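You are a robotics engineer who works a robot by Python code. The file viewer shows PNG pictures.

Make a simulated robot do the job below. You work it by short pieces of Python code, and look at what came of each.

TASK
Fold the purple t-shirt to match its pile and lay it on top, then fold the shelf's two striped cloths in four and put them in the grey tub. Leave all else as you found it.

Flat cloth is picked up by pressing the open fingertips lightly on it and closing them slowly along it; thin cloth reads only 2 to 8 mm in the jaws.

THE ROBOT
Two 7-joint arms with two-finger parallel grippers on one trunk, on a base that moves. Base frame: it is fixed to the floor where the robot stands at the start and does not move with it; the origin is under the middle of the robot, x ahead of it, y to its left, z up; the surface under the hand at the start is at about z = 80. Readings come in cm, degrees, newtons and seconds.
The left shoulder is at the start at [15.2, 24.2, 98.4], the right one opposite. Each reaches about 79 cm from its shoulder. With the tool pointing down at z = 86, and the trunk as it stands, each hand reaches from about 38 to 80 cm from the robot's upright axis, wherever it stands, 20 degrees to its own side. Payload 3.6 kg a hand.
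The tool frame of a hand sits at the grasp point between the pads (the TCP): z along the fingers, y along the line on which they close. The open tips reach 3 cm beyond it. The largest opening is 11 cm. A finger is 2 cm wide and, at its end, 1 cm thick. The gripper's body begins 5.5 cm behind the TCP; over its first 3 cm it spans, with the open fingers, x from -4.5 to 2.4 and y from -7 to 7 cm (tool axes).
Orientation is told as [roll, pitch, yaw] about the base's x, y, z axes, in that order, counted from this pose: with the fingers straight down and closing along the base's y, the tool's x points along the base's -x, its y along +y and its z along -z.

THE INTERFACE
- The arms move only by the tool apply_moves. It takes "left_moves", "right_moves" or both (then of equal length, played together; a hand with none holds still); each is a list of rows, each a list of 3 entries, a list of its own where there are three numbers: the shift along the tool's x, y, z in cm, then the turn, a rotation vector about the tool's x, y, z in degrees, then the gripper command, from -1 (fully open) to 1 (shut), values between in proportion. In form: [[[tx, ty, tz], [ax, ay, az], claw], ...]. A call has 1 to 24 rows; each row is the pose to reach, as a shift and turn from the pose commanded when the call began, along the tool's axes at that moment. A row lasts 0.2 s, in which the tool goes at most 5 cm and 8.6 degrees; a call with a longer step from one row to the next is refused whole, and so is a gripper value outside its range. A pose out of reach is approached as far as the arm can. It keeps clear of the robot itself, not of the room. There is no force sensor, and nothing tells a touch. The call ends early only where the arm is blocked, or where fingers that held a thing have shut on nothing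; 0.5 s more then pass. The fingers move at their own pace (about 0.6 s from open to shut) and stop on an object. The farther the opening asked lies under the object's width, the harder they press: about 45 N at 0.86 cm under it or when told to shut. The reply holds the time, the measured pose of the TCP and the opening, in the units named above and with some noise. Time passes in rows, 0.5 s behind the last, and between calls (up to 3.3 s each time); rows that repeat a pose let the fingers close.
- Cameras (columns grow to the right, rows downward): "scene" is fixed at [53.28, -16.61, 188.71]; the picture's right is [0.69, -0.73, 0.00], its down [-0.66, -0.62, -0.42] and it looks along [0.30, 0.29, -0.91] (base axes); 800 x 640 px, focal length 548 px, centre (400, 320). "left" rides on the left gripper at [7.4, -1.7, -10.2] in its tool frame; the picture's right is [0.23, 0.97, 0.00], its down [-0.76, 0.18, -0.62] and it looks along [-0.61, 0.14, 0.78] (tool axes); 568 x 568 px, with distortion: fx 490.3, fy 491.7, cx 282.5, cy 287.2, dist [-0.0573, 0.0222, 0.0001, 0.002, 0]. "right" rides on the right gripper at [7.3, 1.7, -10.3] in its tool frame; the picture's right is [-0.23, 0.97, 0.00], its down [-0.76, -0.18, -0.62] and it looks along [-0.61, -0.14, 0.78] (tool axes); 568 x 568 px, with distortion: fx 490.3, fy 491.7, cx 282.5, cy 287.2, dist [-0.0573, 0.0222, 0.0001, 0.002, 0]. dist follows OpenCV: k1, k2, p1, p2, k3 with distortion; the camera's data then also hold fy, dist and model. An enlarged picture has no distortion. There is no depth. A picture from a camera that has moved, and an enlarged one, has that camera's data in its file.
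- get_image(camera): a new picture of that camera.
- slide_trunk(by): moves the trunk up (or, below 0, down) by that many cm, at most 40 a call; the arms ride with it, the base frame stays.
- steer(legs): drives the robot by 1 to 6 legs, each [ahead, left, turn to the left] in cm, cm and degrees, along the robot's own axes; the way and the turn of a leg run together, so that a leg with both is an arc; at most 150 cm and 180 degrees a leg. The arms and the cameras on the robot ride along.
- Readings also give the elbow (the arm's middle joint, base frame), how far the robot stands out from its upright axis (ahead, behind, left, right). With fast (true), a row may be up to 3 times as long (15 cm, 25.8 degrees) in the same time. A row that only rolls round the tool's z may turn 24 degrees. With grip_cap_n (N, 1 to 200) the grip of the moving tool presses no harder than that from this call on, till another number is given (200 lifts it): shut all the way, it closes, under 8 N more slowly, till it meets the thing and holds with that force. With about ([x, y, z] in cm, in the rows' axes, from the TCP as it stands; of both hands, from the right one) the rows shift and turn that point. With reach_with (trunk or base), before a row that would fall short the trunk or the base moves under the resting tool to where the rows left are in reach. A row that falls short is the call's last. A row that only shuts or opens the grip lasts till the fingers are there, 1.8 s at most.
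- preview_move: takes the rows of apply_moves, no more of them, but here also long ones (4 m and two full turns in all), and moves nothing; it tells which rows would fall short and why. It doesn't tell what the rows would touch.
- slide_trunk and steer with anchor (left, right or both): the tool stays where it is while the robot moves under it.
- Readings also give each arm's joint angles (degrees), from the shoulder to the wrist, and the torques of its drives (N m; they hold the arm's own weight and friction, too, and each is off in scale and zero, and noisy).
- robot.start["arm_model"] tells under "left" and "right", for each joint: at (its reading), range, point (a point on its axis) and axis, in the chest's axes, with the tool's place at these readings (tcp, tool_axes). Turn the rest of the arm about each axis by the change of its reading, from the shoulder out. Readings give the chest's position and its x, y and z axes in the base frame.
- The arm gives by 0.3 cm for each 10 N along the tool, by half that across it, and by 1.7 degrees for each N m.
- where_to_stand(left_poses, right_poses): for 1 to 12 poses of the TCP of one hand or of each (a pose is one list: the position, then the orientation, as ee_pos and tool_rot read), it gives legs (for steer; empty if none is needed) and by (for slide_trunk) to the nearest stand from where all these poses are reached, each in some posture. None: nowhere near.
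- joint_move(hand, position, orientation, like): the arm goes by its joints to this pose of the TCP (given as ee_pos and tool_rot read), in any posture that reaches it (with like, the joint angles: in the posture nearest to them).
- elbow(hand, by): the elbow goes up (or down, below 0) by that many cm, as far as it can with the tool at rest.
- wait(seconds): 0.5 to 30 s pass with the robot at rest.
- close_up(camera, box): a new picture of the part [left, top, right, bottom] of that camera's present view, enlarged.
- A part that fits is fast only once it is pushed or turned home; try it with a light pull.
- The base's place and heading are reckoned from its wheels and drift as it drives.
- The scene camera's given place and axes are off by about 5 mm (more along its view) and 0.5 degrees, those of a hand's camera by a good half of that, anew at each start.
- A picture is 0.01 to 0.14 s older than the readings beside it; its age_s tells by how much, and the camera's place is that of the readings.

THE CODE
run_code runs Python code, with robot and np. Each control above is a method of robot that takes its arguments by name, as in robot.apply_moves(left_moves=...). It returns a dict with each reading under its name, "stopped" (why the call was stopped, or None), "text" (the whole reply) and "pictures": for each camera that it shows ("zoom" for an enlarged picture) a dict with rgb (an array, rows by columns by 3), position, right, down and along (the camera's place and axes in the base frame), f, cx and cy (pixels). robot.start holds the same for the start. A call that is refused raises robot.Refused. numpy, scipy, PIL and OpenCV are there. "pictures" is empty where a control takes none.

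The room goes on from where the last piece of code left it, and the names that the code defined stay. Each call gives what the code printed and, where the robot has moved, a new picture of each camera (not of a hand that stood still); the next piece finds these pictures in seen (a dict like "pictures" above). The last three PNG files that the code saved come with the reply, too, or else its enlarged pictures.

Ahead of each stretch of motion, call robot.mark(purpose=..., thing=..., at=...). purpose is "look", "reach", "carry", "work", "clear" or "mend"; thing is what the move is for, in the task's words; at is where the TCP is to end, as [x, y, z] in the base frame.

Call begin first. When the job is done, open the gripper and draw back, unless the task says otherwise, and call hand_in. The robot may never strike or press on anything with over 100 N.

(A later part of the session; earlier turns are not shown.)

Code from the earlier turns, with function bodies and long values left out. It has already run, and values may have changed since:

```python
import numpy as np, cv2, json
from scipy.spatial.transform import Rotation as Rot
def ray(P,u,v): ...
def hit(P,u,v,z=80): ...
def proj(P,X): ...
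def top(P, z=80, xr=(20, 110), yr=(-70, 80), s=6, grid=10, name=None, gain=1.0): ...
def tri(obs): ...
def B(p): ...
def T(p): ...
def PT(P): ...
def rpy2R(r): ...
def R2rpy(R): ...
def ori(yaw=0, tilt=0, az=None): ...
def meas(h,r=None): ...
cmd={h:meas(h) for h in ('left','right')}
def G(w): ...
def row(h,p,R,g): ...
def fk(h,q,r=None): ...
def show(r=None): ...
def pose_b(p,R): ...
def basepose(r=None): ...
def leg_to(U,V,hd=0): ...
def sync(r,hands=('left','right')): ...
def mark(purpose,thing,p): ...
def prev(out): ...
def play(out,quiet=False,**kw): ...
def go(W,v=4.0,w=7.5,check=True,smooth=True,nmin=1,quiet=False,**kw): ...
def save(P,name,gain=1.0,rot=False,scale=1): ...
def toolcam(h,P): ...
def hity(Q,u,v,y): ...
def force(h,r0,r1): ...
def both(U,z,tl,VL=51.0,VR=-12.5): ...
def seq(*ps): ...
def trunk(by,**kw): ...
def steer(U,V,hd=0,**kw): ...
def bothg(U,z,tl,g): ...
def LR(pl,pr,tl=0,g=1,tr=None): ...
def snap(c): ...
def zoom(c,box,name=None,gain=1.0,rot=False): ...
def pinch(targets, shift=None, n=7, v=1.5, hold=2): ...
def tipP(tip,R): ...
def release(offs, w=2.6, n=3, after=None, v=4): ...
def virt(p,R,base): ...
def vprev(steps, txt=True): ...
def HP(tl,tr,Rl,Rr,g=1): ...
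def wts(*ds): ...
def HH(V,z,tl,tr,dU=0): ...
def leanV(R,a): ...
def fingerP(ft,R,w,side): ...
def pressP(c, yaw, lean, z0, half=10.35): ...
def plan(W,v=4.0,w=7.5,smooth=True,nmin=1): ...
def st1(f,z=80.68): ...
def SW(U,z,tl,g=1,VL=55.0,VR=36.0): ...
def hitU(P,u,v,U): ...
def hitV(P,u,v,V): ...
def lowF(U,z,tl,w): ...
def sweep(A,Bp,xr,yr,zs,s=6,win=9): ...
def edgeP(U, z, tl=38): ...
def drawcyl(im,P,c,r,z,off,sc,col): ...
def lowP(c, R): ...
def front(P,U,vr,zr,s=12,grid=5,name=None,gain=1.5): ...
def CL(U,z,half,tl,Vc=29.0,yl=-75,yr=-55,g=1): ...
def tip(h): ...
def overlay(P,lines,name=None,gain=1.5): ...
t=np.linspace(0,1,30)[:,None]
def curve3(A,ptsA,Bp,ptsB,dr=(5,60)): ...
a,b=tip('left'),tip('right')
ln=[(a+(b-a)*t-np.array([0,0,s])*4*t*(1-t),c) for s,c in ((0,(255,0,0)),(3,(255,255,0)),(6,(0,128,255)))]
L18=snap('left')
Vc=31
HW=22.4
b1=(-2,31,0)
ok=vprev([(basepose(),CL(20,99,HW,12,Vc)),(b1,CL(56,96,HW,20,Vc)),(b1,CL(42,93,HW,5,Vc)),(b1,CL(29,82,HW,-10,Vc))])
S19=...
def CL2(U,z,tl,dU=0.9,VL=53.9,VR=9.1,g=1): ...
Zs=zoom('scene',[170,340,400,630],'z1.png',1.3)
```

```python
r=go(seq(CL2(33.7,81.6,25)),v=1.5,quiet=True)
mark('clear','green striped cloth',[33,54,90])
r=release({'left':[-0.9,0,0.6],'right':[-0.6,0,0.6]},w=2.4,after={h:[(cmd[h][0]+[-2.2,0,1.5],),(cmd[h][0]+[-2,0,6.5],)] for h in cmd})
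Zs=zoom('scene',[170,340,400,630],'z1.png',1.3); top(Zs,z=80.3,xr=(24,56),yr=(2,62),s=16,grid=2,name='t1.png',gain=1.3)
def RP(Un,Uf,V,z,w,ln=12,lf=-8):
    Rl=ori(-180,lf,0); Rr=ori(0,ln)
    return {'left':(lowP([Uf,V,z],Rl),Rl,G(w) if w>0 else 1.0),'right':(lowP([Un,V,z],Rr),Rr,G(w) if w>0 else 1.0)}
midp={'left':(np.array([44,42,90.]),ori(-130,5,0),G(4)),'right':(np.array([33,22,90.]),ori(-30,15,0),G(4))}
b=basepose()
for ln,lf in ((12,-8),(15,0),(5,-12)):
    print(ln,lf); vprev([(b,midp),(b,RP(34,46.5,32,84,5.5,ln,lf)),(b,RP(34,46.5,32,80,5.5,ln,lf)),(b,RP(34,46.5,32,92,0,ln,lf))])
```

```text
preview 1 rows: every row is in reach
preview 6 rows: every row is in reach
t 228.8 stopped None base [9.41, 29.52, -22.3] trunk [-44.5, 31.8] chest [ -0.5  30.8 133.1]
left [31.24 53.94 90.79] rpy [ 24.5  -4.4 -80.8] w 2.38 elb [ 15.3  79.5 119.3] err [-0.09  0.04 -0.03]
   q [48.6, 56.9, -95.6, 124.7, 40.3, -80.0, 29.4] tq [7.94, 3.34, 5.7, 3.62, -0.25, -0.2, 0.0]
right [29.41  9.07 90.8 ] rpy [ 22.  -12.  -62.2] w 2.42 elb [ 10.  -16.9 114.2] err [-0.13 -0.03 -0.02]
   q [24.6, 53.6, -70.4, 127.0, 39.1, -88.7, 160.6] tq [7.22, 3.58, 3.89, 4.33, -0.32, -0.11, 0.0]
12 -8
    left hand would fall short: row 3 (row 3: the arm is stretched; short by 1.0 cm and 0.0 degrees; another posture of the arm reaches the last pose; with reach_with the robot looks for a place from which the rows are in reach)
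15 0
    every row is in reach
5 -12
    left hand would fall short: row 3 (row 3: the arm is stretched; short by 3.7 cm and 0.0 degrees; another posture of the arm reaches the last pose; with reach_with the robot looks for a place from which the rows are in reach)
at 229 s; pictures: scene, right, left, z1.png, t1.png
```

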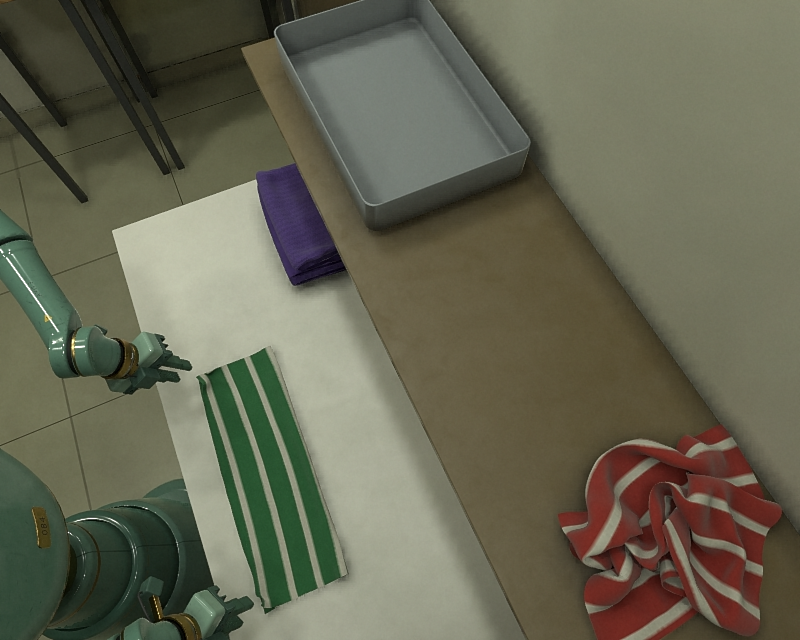

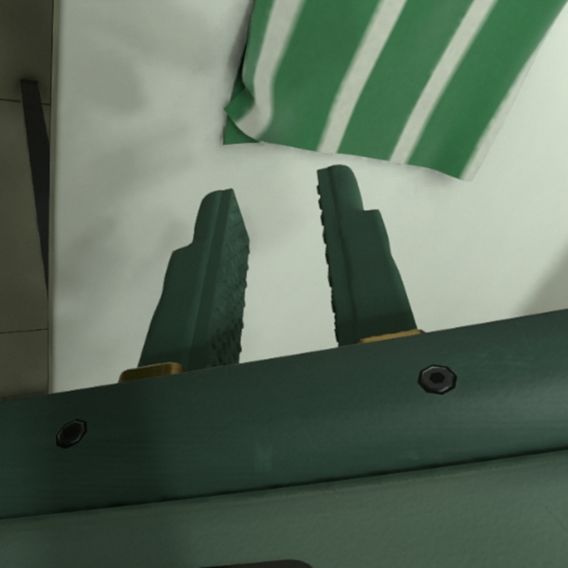

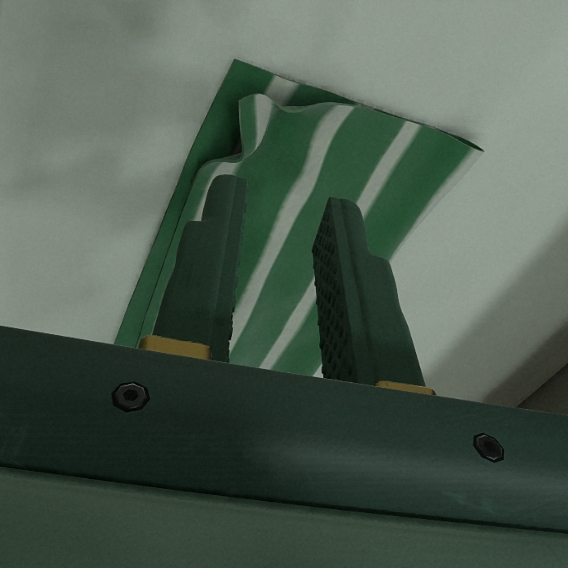

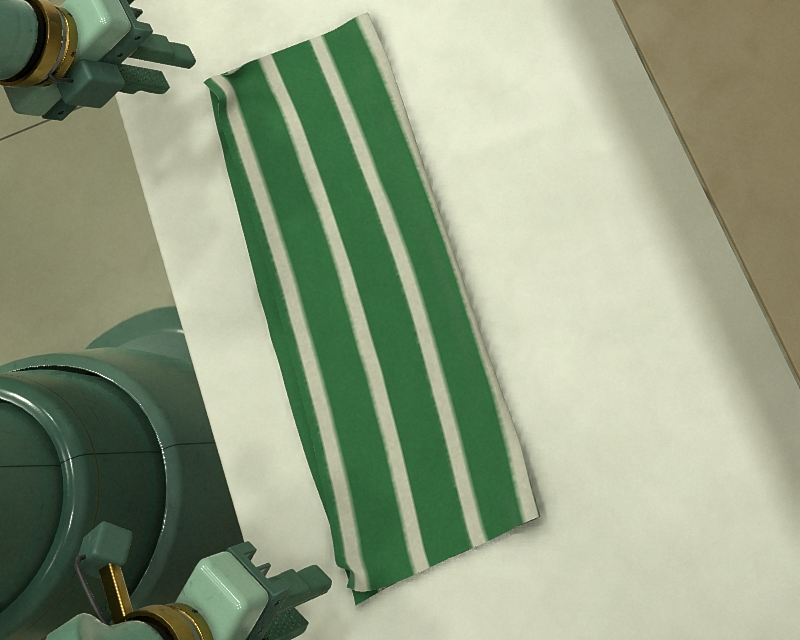

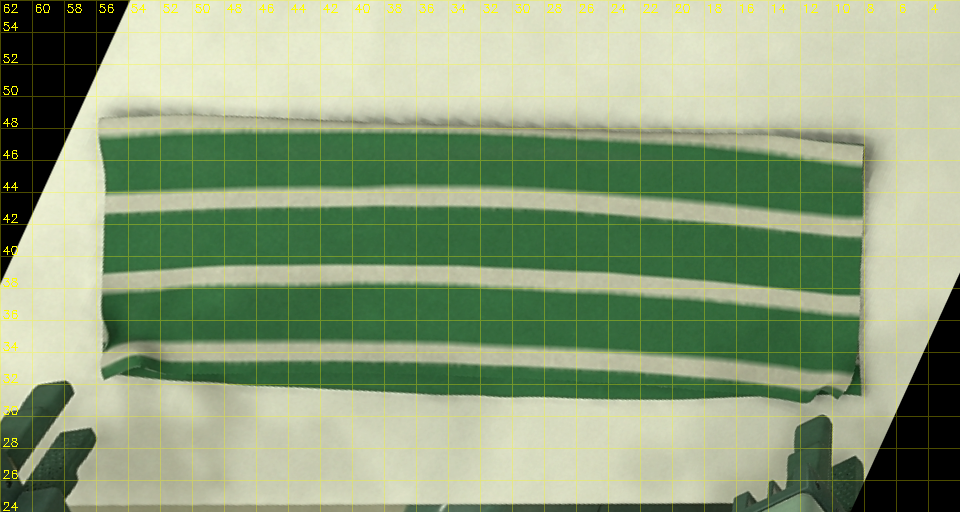

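```python
L20=snap('left'); R20_=snap('right')
print('L',hit(L20,483,150,80.4).round(2),hit(L20,234,59,80.1).round(2),'scene',hit(Zs,365,13,80.4).round(2))
print('R',hit(R20_,472,180,80.4).round(2),hit(R20_,224,143,80.1).round(2),'scene',hit(Zs,539,517,80.4).round(2),hit(Zs,357,604,80.1).round(2))
mark('reach','green striped cloth',[46.2,31.7,83])
r=go(seq(midp,RP(33.8,46.2,31.8,83,5.5,15,0)),w=12,fast=True)
L21=snap('left'); R21=snap('right')
```

```text
L [49.75 55.13 80.4 ] [32.91 55.79 80.1 ] scene [48.43 55.77 80.4 ]
R [49.04  6.5  80.4 ] [32.14  7.17 80.1 ] scene [46.93  7.98 80.4 ] [31.4  8.2 80.1]
preview 9 rows: every row is in reach
t 231.2 stopped None base [9.41, 29.52, -22.3] trunk [-44.5, 31.8] chest [ -0.5  30.8 133.1]
left [46.12 31.86 85.99] rpy [   0.    -0.2 -179.9] w 5.5 elb [ 28.2  51.1 117.2] err [-0.08  0.06 -0.01]
   q [62.6, -1.8, -94.5, 45.6, 92.2, -79.5, -104.5] tq [14.98, -2.45, 4.72, 1.79, -0.03, 0.1, 0.08]
right [33.91 31.82 86.19] rpy [ -0.2 -15.2   0.2] w 5.48 elb [ 22.1   4.2 109.6] err [-0.03  0.02  0.05]
   q [43.9, 9.7, -86.5, 88.9, 56.7, -98.4, 111.9] tq [10.47, -4.07, 4.58, 4.44, -0.29, -0.12, 0.07]
at 231 s; pictures: scene, right, left
```

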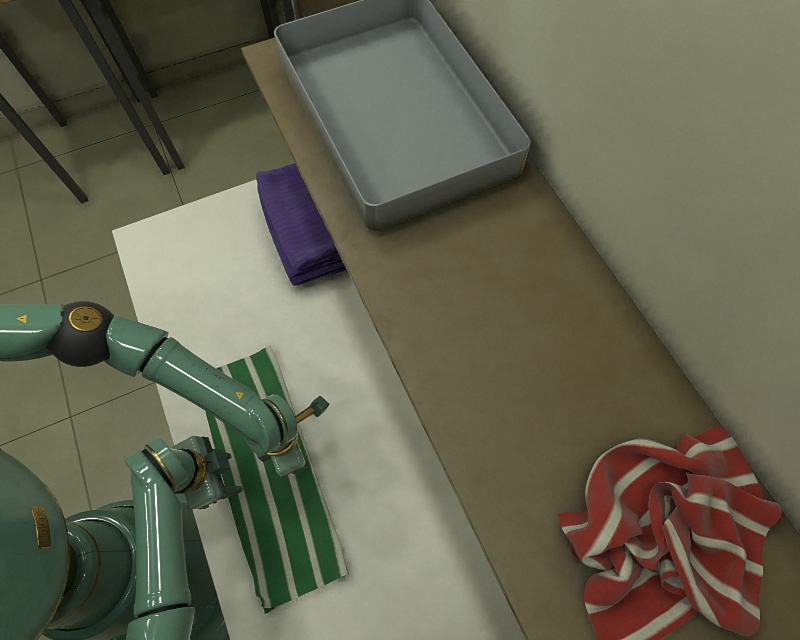

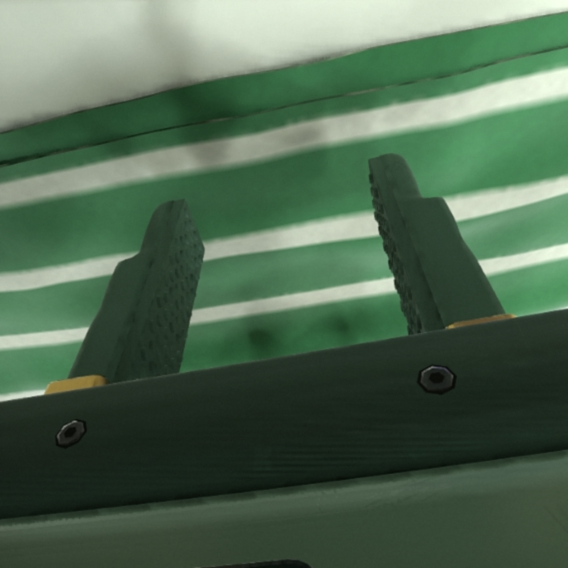

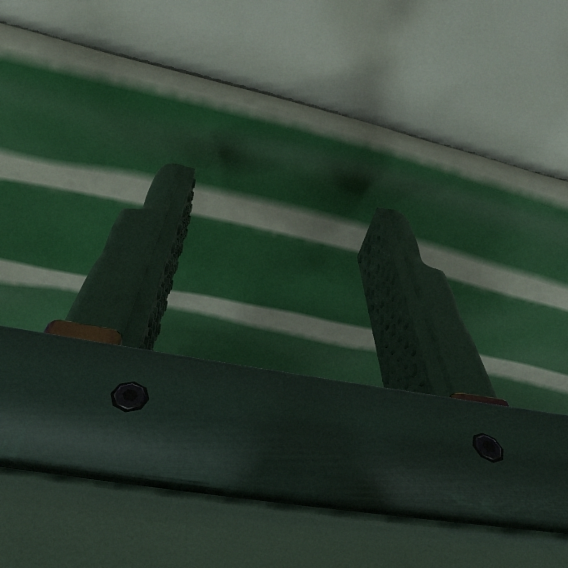

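```python
print('fold',hit(L21,290,99,80.5).round(2),'edges',hit(R21,280,75,80.1).round(2),hit(R21,280,108,80.25).round(2))
Rl=ori(-180-2,0); Rr=ori(-2,15)
mark('work','green striped cloth',[46.3,31.6,82.8])
r=pinch({'left':(lowP([46.3,31.6,79.8],Rl),Rl),'right':(lowP([33.7,31.3,79.85],Rr),Rr)},n=9)
```

```text
fold [48.85 32.3  80.5 ] edges [32.3  32.51 80.1 ] [33.34 32.27 80.25]
preview 16 rows: every row is in reach
t 236.3 stopped None base [9.41, 29.52, -22.3] trunk [-44.5, 31.8] chest [ -0.7  30.8 133.2]
left [46.35 31.54 83.27] rpy [1.000e-01 1.000e-01 1.779e+02] w 0.68 elb [ 26.8  47.9 116.1] err [ 0.05 -0.06  0.47]
   q [59.3, -7.7, -93.2, 32.2, 90.3, -74.5, -115.4] tq [9.69, -2.16, 2.56, 0.37, -0.08, 0.33, 0.04]
right [33.84 31.35 83.23] rpy [  0.1 -15.5  -2. ] w 0.42 elb [ 21.1   4.5 108.8] err [-0.    0.05  0.24]
   q [41.6, 9.1, -87.1, 83.6, 52.0, -92.5, 110.5] tq [8.14, -3.49, 2.67, 3.16, 0.34, -0.12, 0.04]
at 236 s; pictures: scene, right, left
```

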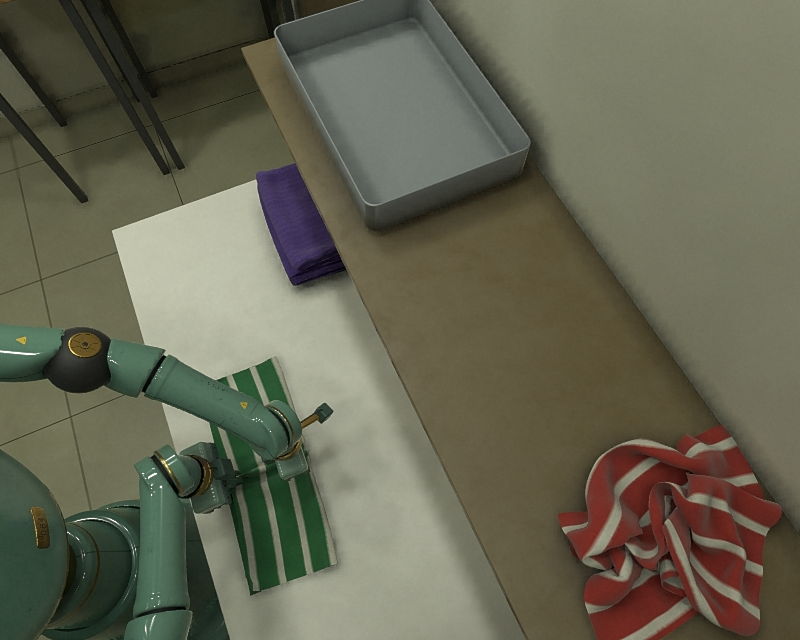

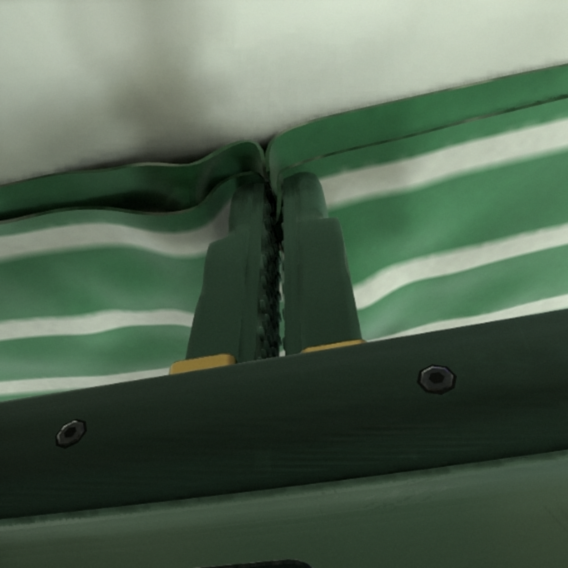

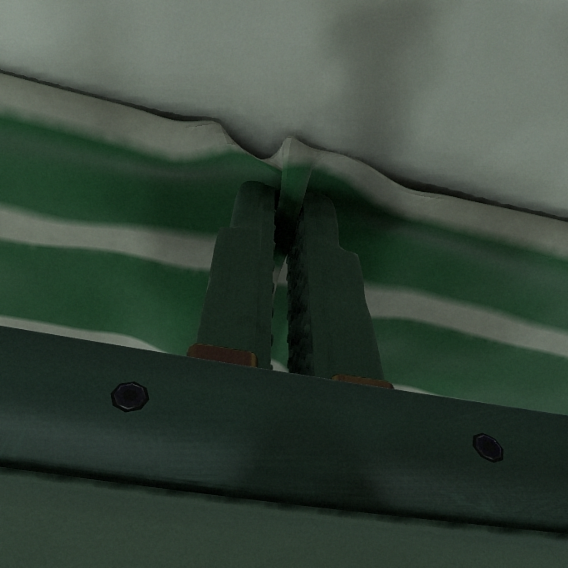

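```python
print('leg foot',hit(L18,91,178,0).round(1))
tl0,tr0=tip('left'),tip('right'); c0=(tl0+tr0)/2; hd=np.linalg.norm((tl0-tr0)[:2])/2; print(c0,hd)
def PK(c,ang,hd,lean=0,spl=7.5,g=1,azs=0):
    # pair holding a ridge: ang 0 = one behind the other, 90 = side by side; lean toward the flat's normal
    d=np.array([np.cos(np.radians(ang)),np.sin(np.radians(ang)),0]); out={}
    for h,s,y0 in (('left',1,-180),('right',-1,0)):
        R=ori(ang+y0,-s*spl,ang)
        ax=-d; R=Rot.from_rotvec(ax*np.radians(lean)).as_matrix()@R
        out[h]=(tipP(np.asarray(c,float)+s*hd*d,R),R,g)
    return out
a0=np.degrees(np.arctan2(*(tl0-tr0)[[1,0]]))
steps=[PK(c0+[0,0,5],a0,hd),PK(c0+[0,0,15],a0,hd),PK(c0+[1,0,25],a0+5,hd),PK([44,31,110],45,hd,5),PK([46,31,115],90,hd,15,12)]
mark('work','green striped cloth',[46,37,118])
r=go(seq(*steps),v=3)
```

```text
leg foot [ 27.  -16.9   0. ]
[40.49844583 31.43052409 80.30456109] 5.8575896687943825
preview 21 rows: every row is in reach
t 240.9 stopped None base [9.41, 29.52, -22.3] trunk [-44.5, 31.8] chest [ -0.5  30.8 133.1]
left [ 45.2   37.49 117.9 ] rpy [ 15.1 -11.7 -93. ] w 0.31 elb [ 29.6  68.4 136.6] err [-0.04  0.01  0.07]
   q [100.6, 30.7, -94.3, 104.8, 110.3, -86.0, 9.3] tq [14.02, -0.05, 8.24, -1.49, -0.06, 0.08, 0.06]
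right [ 45.19  24.45 117.94] rpy [-15.7 -11.7  93. ] w 0.37 elb [ 28.9  -0.8 119.9] err [-0.05 -0.07  0.11]
   q [63.7, 17.6, -47.3, 104.8, 109.6, -139.3, 25.9] tq [14.54, -1.24, 5.15, 2.67, -0.2, -0.09, 0.02]
at 241 s; pictures: scene, right, left
```

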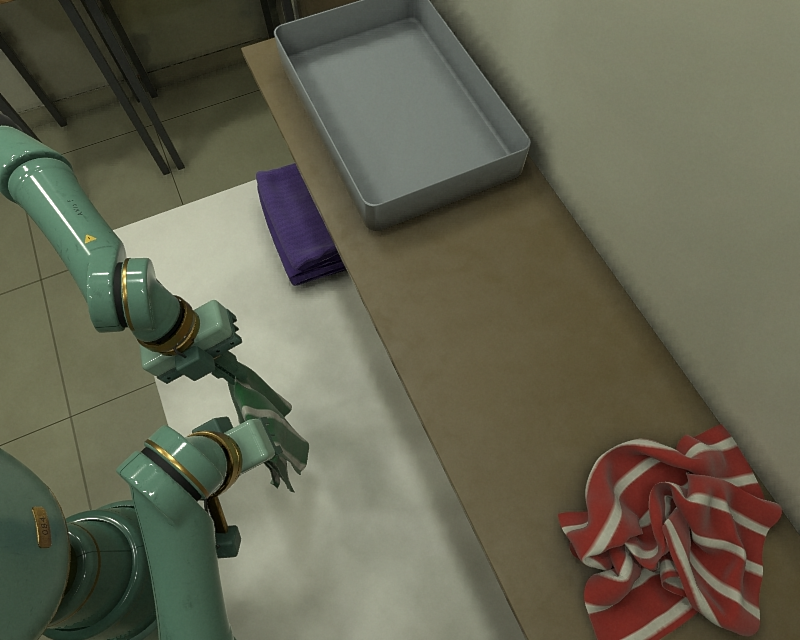

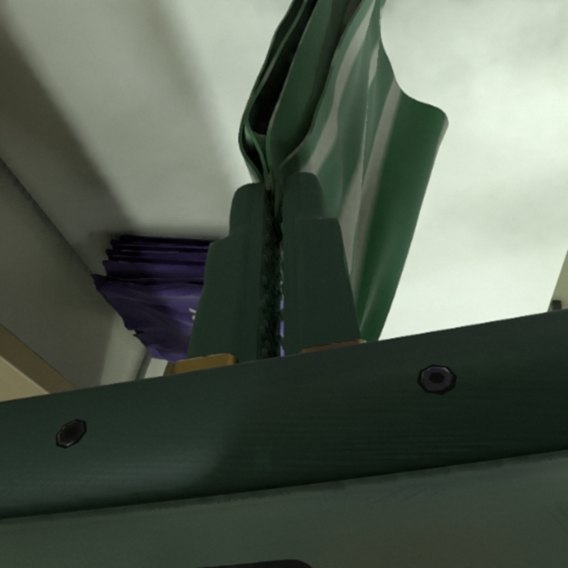

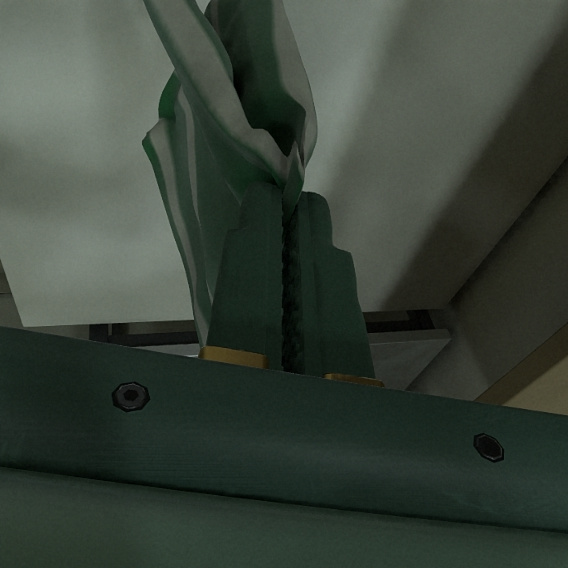

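```python
Zs=zoom('scene',[190,340,350,500],'z1.png',1.8)
b=basepose()
up=[(b,PK([50,31,130],90,hd,40,12)),(b,PK([55,31,147],90,hd,70,12))]
vprev(up)
for Vp,bb in [(62,(13,62,0)),(70,(13,68,0)),(74,(13,68,3)),(78,(13,68,5)),(78,(13,68,10)),(82,(13,68,10))]:
    print(Vp,bb)
    for nm,path in (('near',[([77,Vp,146],70),([77,Vp,137],60),([86,Vp,127],55),([94,Vp,120],52)]),('far',[([85,Vp,146],75),([96,Vp,138],85),([86,Vp,128],50),([77,Vp,119],15)])):
        print(' ',nm,end=''); ok=vprev(up+[(bb,PK(c,90,hd,l,12)) for c,l in path],txt=False); print(ok,end='')
    print()
```

```text
every row is in reach
62 (13, 62, 0)
  nearFalse  farTrue
70 (13, 68, 0)
  nearFalse  farTrue
74 (13, 68, 3)
  nearFalse  farTrue
78 (13, 68, 5)
  nearFalse  farFalse
78 (13, 68, 10)
  nearFalse  farFalse
82 (13, 68, 10)
  nearFalse  farFalse
at 243 s; pictures: scene, z1.png
```

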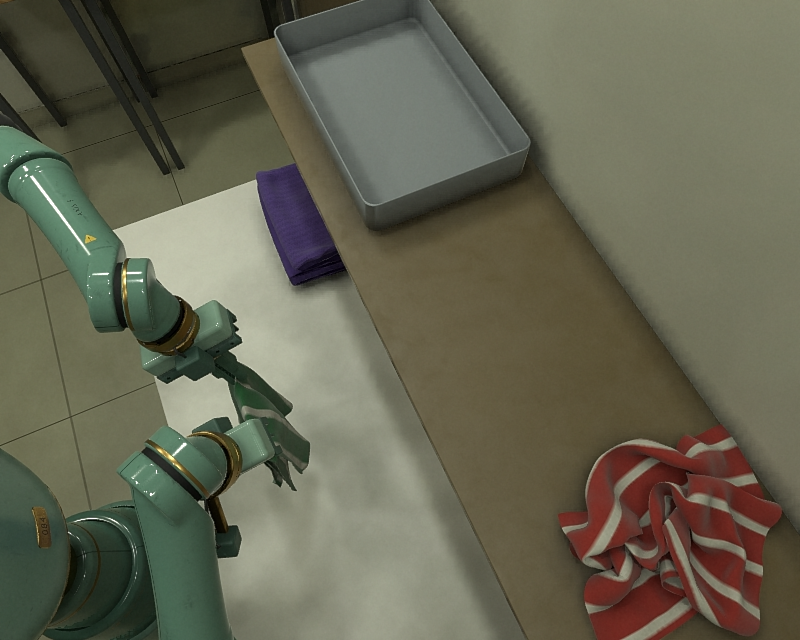

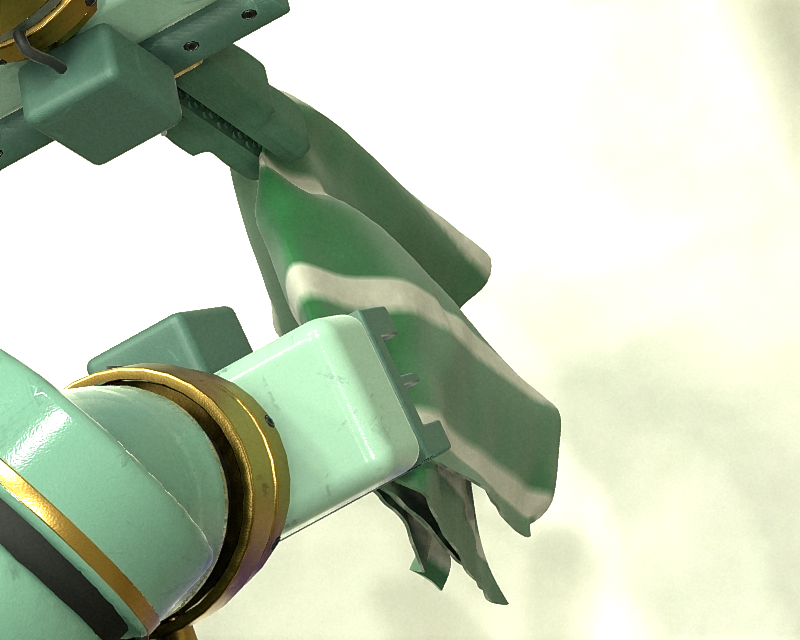

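```python
hd2=hd+0.35; SP=5
up=[(b,PK([50,31,130],90,hd2,40,SP)),(b,PK([55,31,147],90,hd2,70,SP))]
for Vp,bb in [(72,(13,68,2)),(74,(13,68,3)),(74,(13.5,68.5,5)),(76,(13.5,68.5,4)),(76,(13.5,68.5,6)),(77,(13.5,68.5,6))]:
    print(Vp,bb,vprev(up+[(bb,PK(c,90,hd2,l,SP)) for c,l in [([85,Vp,146],78),([96,Vp,138],88),([86,Vp,128],50),([77,Vp,119],15)]],txt=False))
mark('carry','green striped cloth',[77,80,122])
r=go(seq(*[d for _,d in up]),v=3.5)
```

```text
72 (13, 68, 2) True
74 (13, 68, 3) True
74 (13.5, 68.5, 5) True
76 (13.5, 68.5, 4) True
76 (13.5, 68.5, 6) True
77 (13.5, 68.5, 6) True
preview 9 rows: every row is in reach
t 245.0 stopped None base [9.41, 29.52, -22.3] trunk [-44.5, 31.8] chest [ -0.5  30.8 133.2]
left [ 52.16  37.45 148.06] rpy [ 70.1  -1.9 -94.9] w 0.31 elb [ 26.5  66.3 148.2] err [-0.03 -0.02  0.04]
   q [123.6, 26.6, -87.1, 102.2, 81.7, -93.5, 14.9] tq [12.52, 1.26, 7.14, -3.37, -1.02, -0.4, -0.01]
right [ 52.05  24.49 148.17] rpy [-70.2  -1.7  94.9] w 0.35 elb [ 32.4   1.9 134.7] err [-0.14 -0.04  0.15]
   q [92.0, 12.5, -46.1, 101.7, 71.3, -126.6, 5.0] tq [14.94, 0.13, 5.57, 0.25, -1.08, -0.47, 0.07]
at 245 s; pictures: scene, right, left
```

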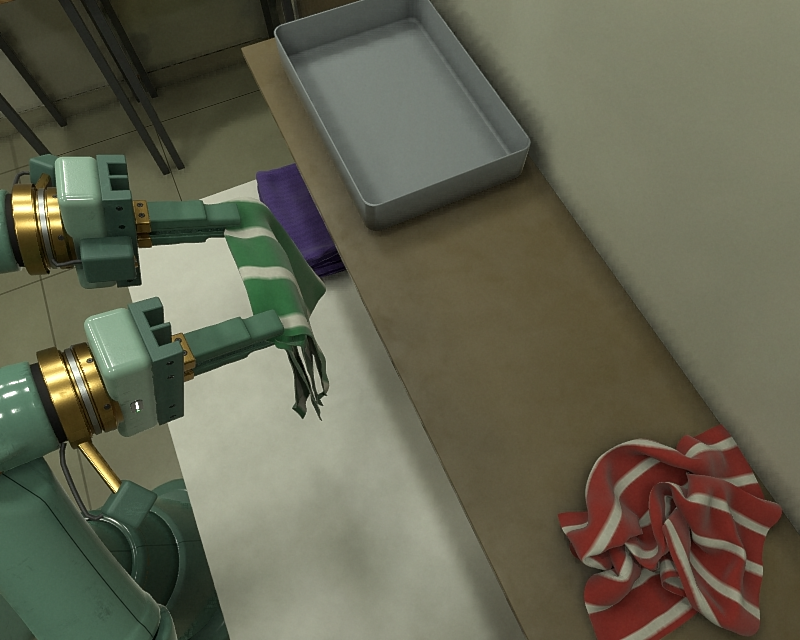

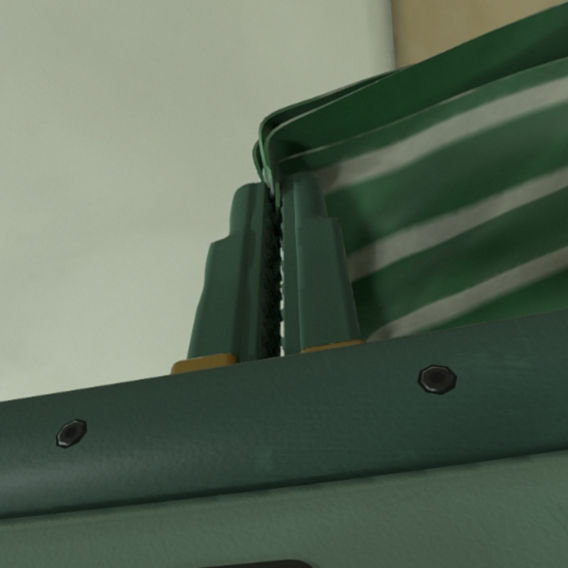

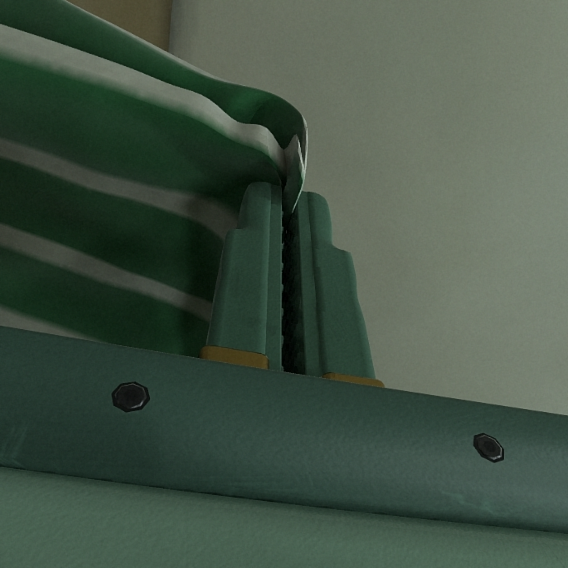

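```python
l1=[float(x) for x in leg_to(6,66.8,5)]
r=robot.steer(legs=[l1,[7.2,0,0]]); sync(r); show(); print(basepose())
S22=snap('scene'); Zs=zoom('scene',[200,0,540,272],'z1.png',1.5)
```

```text
t 251.7 stopped None base [36.91, 57.05, -17.4] trunk [-44.5, 31.8] chest [ 14.6  67.  133.2]
left [ 66.5   78.11 148.03] rpy [ 70.   -1.9 -89.9] w 0.31 elb [ 38.5 104.7 148.2] err [0. 0. 0.]
   q [123.6, 26.6, -87.1, 102.1, 81.8, -93.5, 14.8] tq [12.88, 1.25, 7.06, -3.39, -0.94, -0.4, 0.05]
right [ 67.55  65.24 148.09] rpy [-70.2  -1.8  99.8] w 0.35 elb [ 49.9  41.  134.7] err [0. 0. 0.]
   q [91.9, 12.4, -46.2, 101.7, 71.3, -126.5, 5.1] tq [15.13, -0.21, 5.26, 0.19, -0.93, -0.5, 0.02]
(np.float64(12.851049917682344), np.float64(66.72256826601654), np.float64(4.600000000000001))
at 253 s; pictures: scene, right, left, z1.png
```

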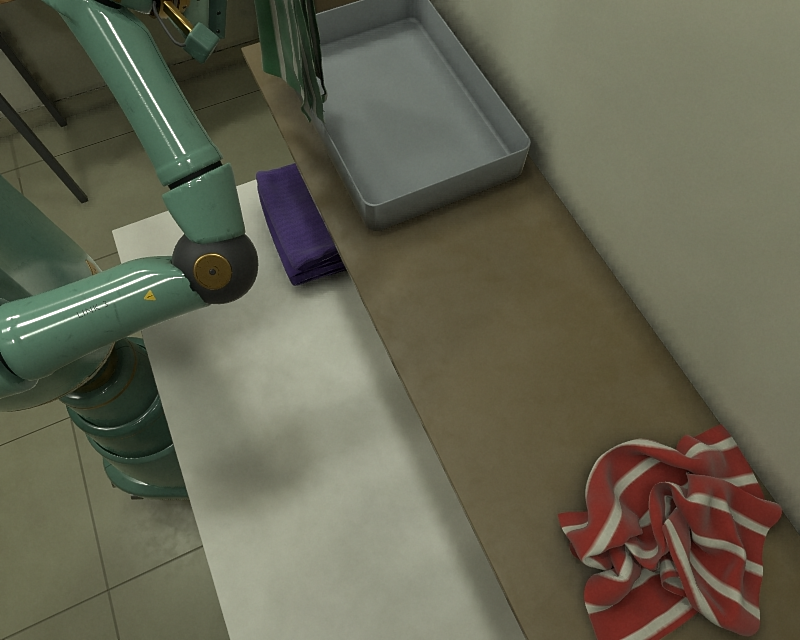

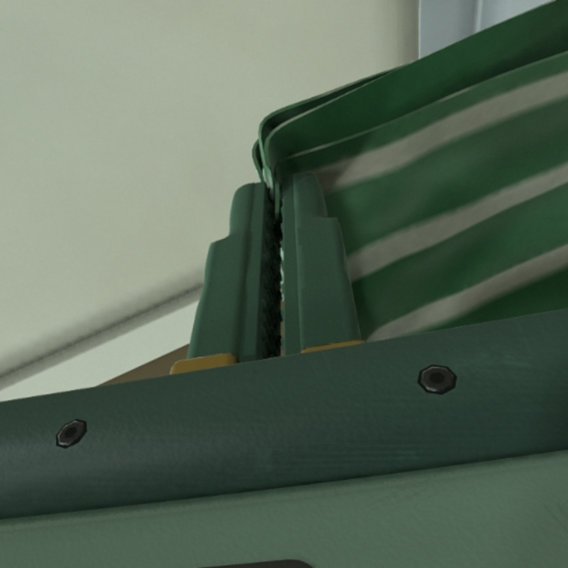

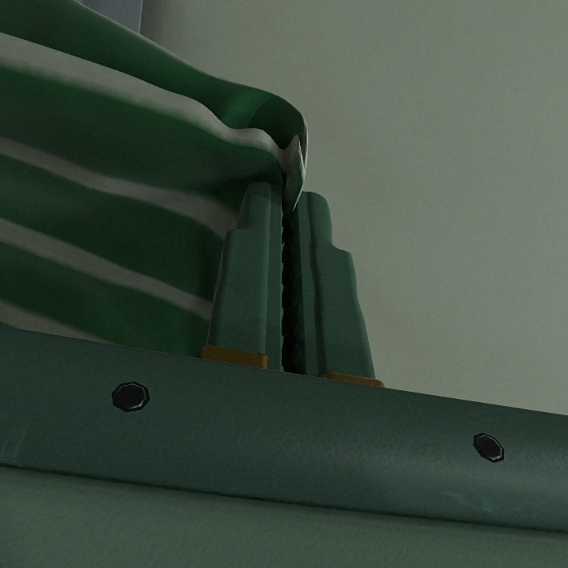

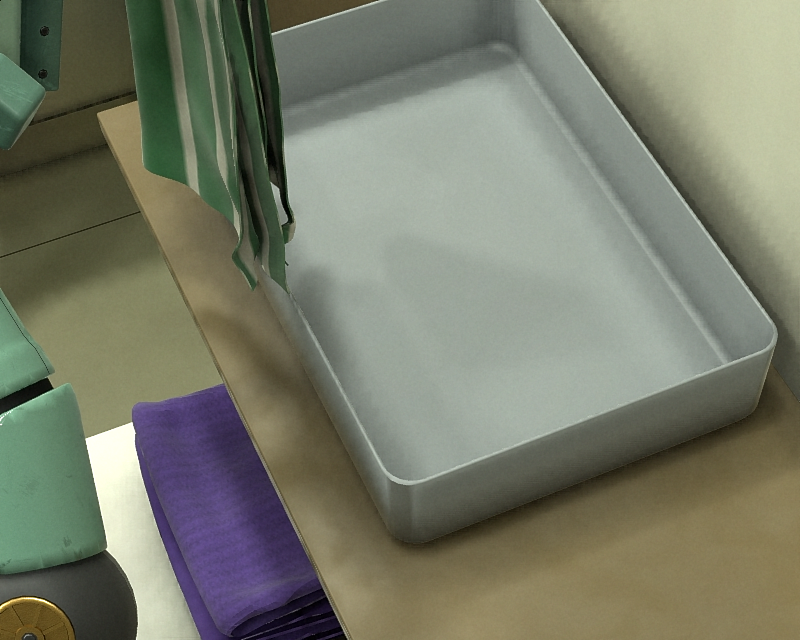

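```python
L22=snap('left'); R22=snap('right')
print('floor',[hit(Zs,u,v,116.4).round(1)[:2].tolist() for u,v in [(520,62),(722,365),(287,132),(490,62)]],'rim',[hit(Zs,u,v,123.2).round(1)[:2].tolist() for u,v in [(545,8),(760,305),(300,315),(385,465),(420,482),(760,353),(275,33)]])
print('far rim odom',[hit(R22,u,v,123.2).round(1) for u,v in [(418,2),(418,50)]],[hit(L22,u,v,123.2).round(1) for u,v in [(143,2),(141,28)]])
print('cloth bottom',[hitV(Zs,u,v,V).round(1) for u,v,V in [(254,290,64),(289,293,64),(146,166,81)]])
for Vp in (75,76.5,78):
  for Uf in (94.5,96):
    print(Vp,Uf,vprev([(basepose(),PK(c,90,hd2,l,SP)) for c,l in [([85,Vp,146],78),([Uf,Vp,138],88),([86,Vp,128],50),([77,Vp,119],15)]],txt=False))
```

```text
floor [[98.9, 89.5], [98.5, 55.0], [78.7, 89.9], [96.7, 90.5]] rim [[99.2, 86.1], [99.2, 53.6], [71.1, 65.5], [71.5, 52.0], [72.9, 49.9], [97.2, 50.1], [79.5, 92.0]]
far rim odom [array([ 99.6,  73.6, 123.2]), array([ 99.6,  78. , 123.2])] [array([ 98.7,  75.5, 123.2]), array([ 98.8,  73.3, 123.2])]
cloth bottom [array([ 68.1,  64. , 128.1]), array([ 70.2,  64. , 127. ]), array([ 66. ,  81. , 124.7])]
75 94.5 True
75 96 False
76.5 94.5 True
76.5 96 False
78 94.5 False
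78 96 False
at 253 s; pictures: scene
```

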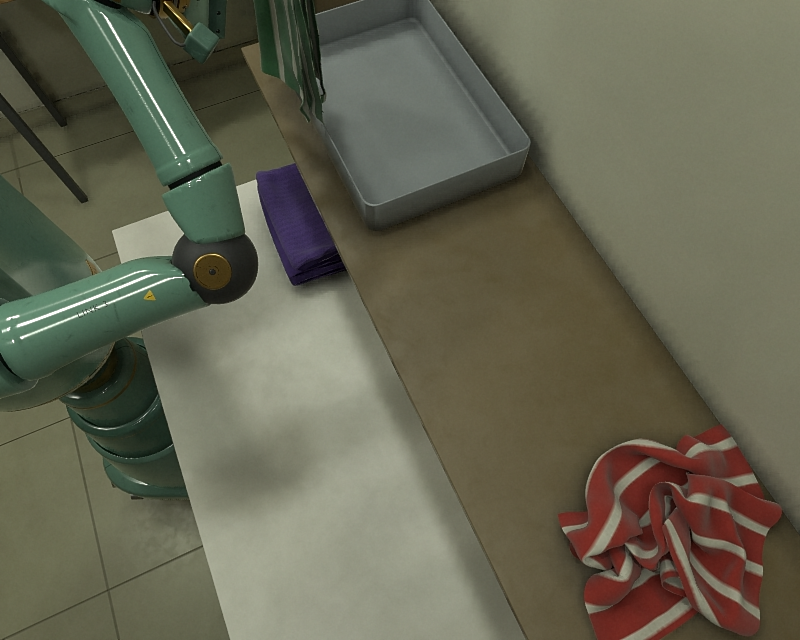

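```python
Vp=75.2
path=[([80,73.5,147],76),([92,Vp,144],86),([95.2,Vp,139.5],88),([94.5,Vp,136],84),([90,Vp,131.5],66),([84,Vp,126],42),([78.5,Vp,121],18)]
r=go(seq(*[PK(c,90,hd2,l,SP) for c,l in path]),v=3,w=7)
Zs=zoom('scene',[250,0,540,232],'z1.png',1.5)
```

```text
preview 21 rows: every row is in reach
t 258.1 stopped None base [36.91, 57.05, -17.4] trunk [-44.5, 31.8] chest [ 14.7  67.  133.2]
left [ 77.66  81.57 123.86] rpy [ 18.1  -4.5 -91.6] w 0.29 elb [ 45.5  94.3 137.1] err [ 0.08 -0.1   0.02]
   q [99.4, 6.3, -83.2, 39.8, 114.0, -98.2, -32.0] tq [18.25, 0.89, 4.96, 0.07, -0.13, 0.17, 0.09]
right [ 77.56  68.73 123.79] rpy [-18.   -4.6  91.6] w 0.35 elb [ 48.6  51.8 133.2] err [-0.02 -0.   -0.05]
   q [89.0, -7.6, -44.6, 35.6, 79.4, -115.4, -15.8] tq [19.11, -1.79, 2.27, 3.95, -0.21, -0.02, 0.08]
at 258 s; pictures: scene, right, left, z1.png
```

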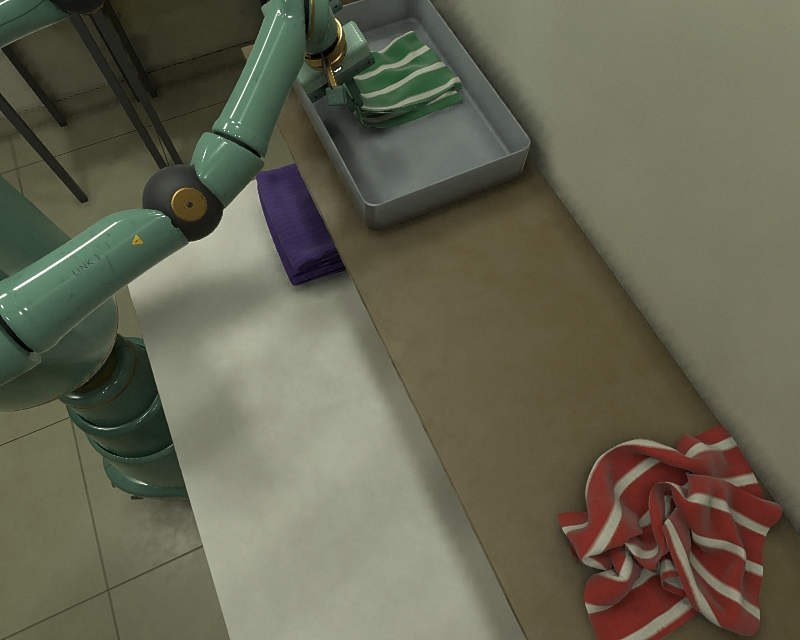

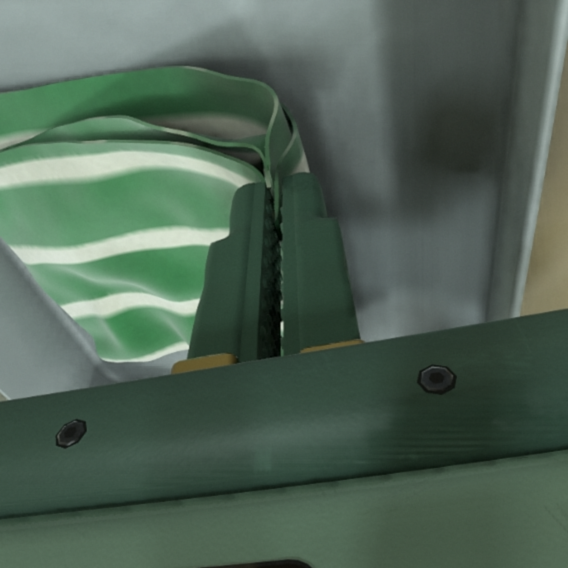

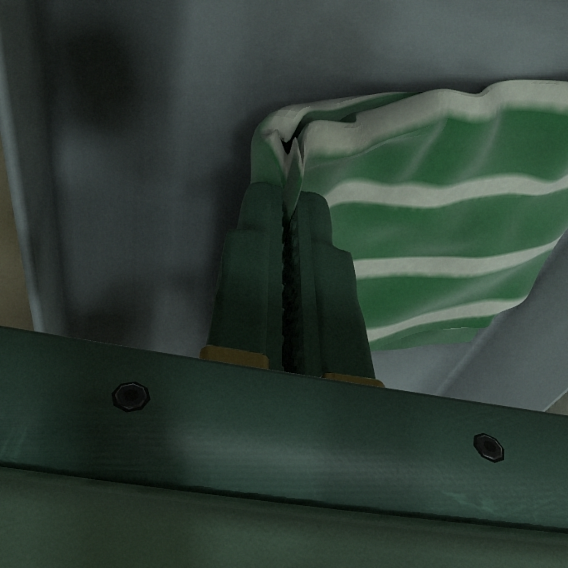

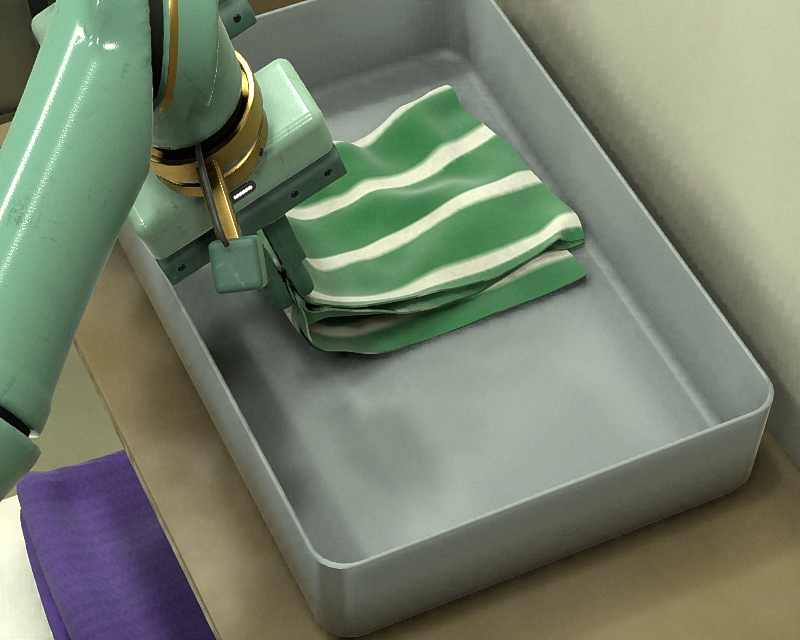

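```python
g=G(2.2)
rows=[PK([77,Vp,119.6],90,hd2,13,SP),PK([75.8,Vp,118.6],90,hd2,9,SP),PK([75.5,Vp,118.3],90,hd2,8,SP),PK([75.5,Vp,118.3],90,hd2,8,SP),PK([75.7,Vp,118.5],90,hd2,8,SP,G(1.2)),PK([75.9,Vp,118.7],90,hd2,9,SP,g),PK([75.9,Vp,118.9],90,hd2,9,SP,g),PK([75.6,Vp,120.3],90,hd2,9,SP,g),PK([74.8,Vp,122.5],90,hd2,10,SP,g),PK([74,Vp,125.5],90,hd2,13,SP,g),PK([72.5,Vp,128.5],90,hd2+1,18,SP,g),PK([70,Vp,130.5],90,hd2+2.5,23,SP,g)]
o=seq(*rows)
mark('clear','green striped cloth',[69,82,133])
if prev(o): play(o)
Zs=zoom('scene',[250,0,540,232],'z1.png',1.5)
```

```text
preview 12 rows: every row is in reach
t 261.8 stopped None base [36.91, 57.05, -17.4] trunk [-44.5, 31.8] chest [ 14.7  67.  133.1]
left [ 68.74  84.22 133.27] rpy [ 22.8  -4.5 -91.8] w 2.22 elb [ 41.3 104.8 142.1] err [-0.1   0.05  0.02]
   q [110.3, 26.4, -84.3, 78.0, 122.7, -105.8, -9.7] tq [15.17, -0.19, 7.42, -1.56, -0.11, 0.09, 0.03]
right [ 68.73  66.27 133.27] rpy [-23.   -4.5  91.8] w 2.16 elb [ 49.8  43.4 134.7] err [-0.1   0.04  0.02]
   q [92.6, 8.4, -53.6, 75.7, 114.8, -142.7, 24.0] tq [17.55, -1.56, 5.21, 1.19, -0.21, -0.24, 0.03]
at 262 s; pictures: scene, right, left, z1.png
```

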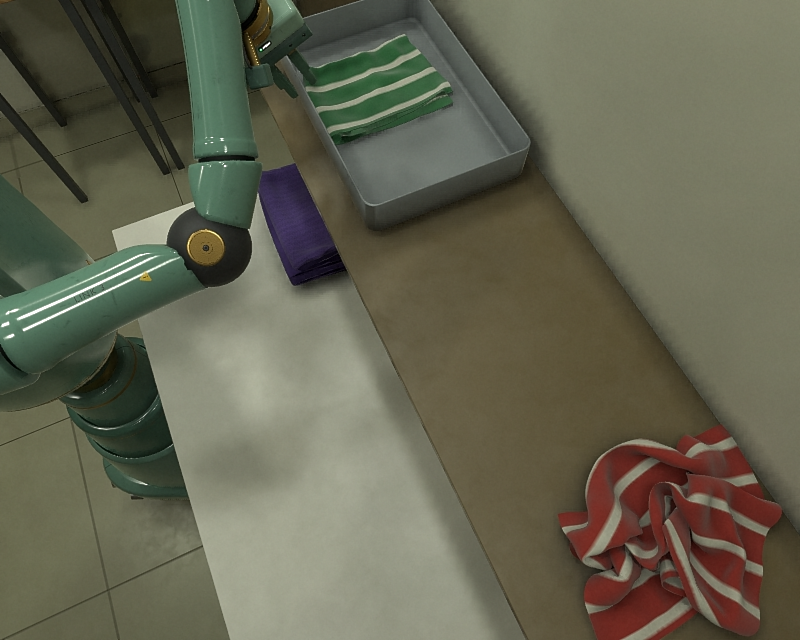

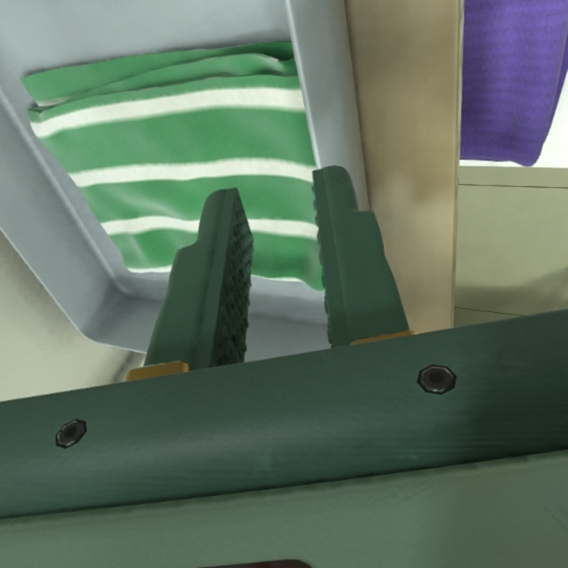

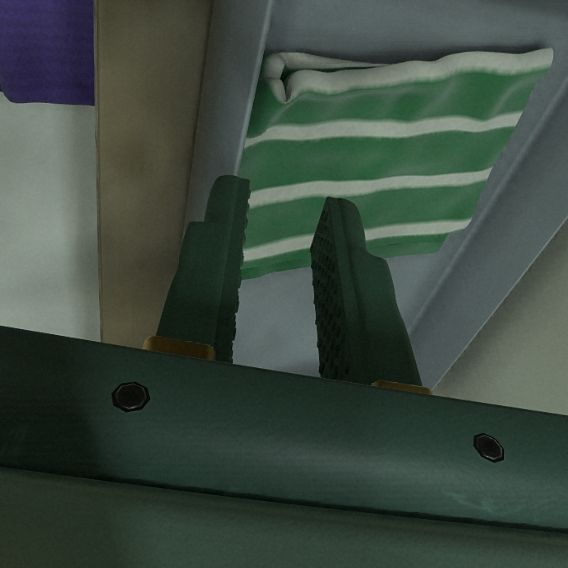

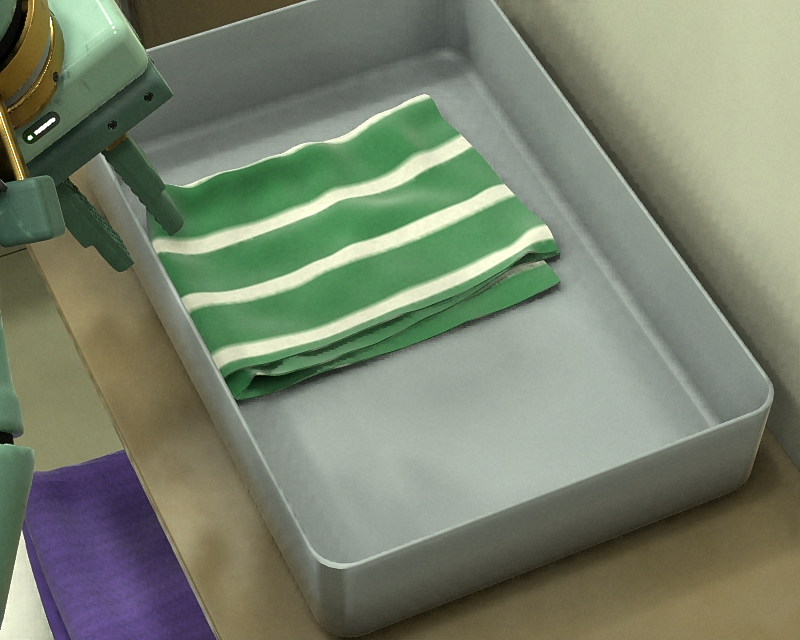

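```python
print([hit(Zs,u,v,117).round(1)[:2].tolist() for u,v in [(430,95),(560,283),(240,398)]])
Zra=zoom('scene',[550,420,700,560],'z1.png',1.6); Zrb=zoom('scene',[640,415,790,555],'z2.png',1.6); Zrc=zoom('scene',[570,520,780,640],'z3.png',1.6)
```

```text
[[95.0, 88.0], [95.3, 68.8], [73.2, 68.5]]
at 262 s; pictures: z1.png, z2.png, z3.png
```

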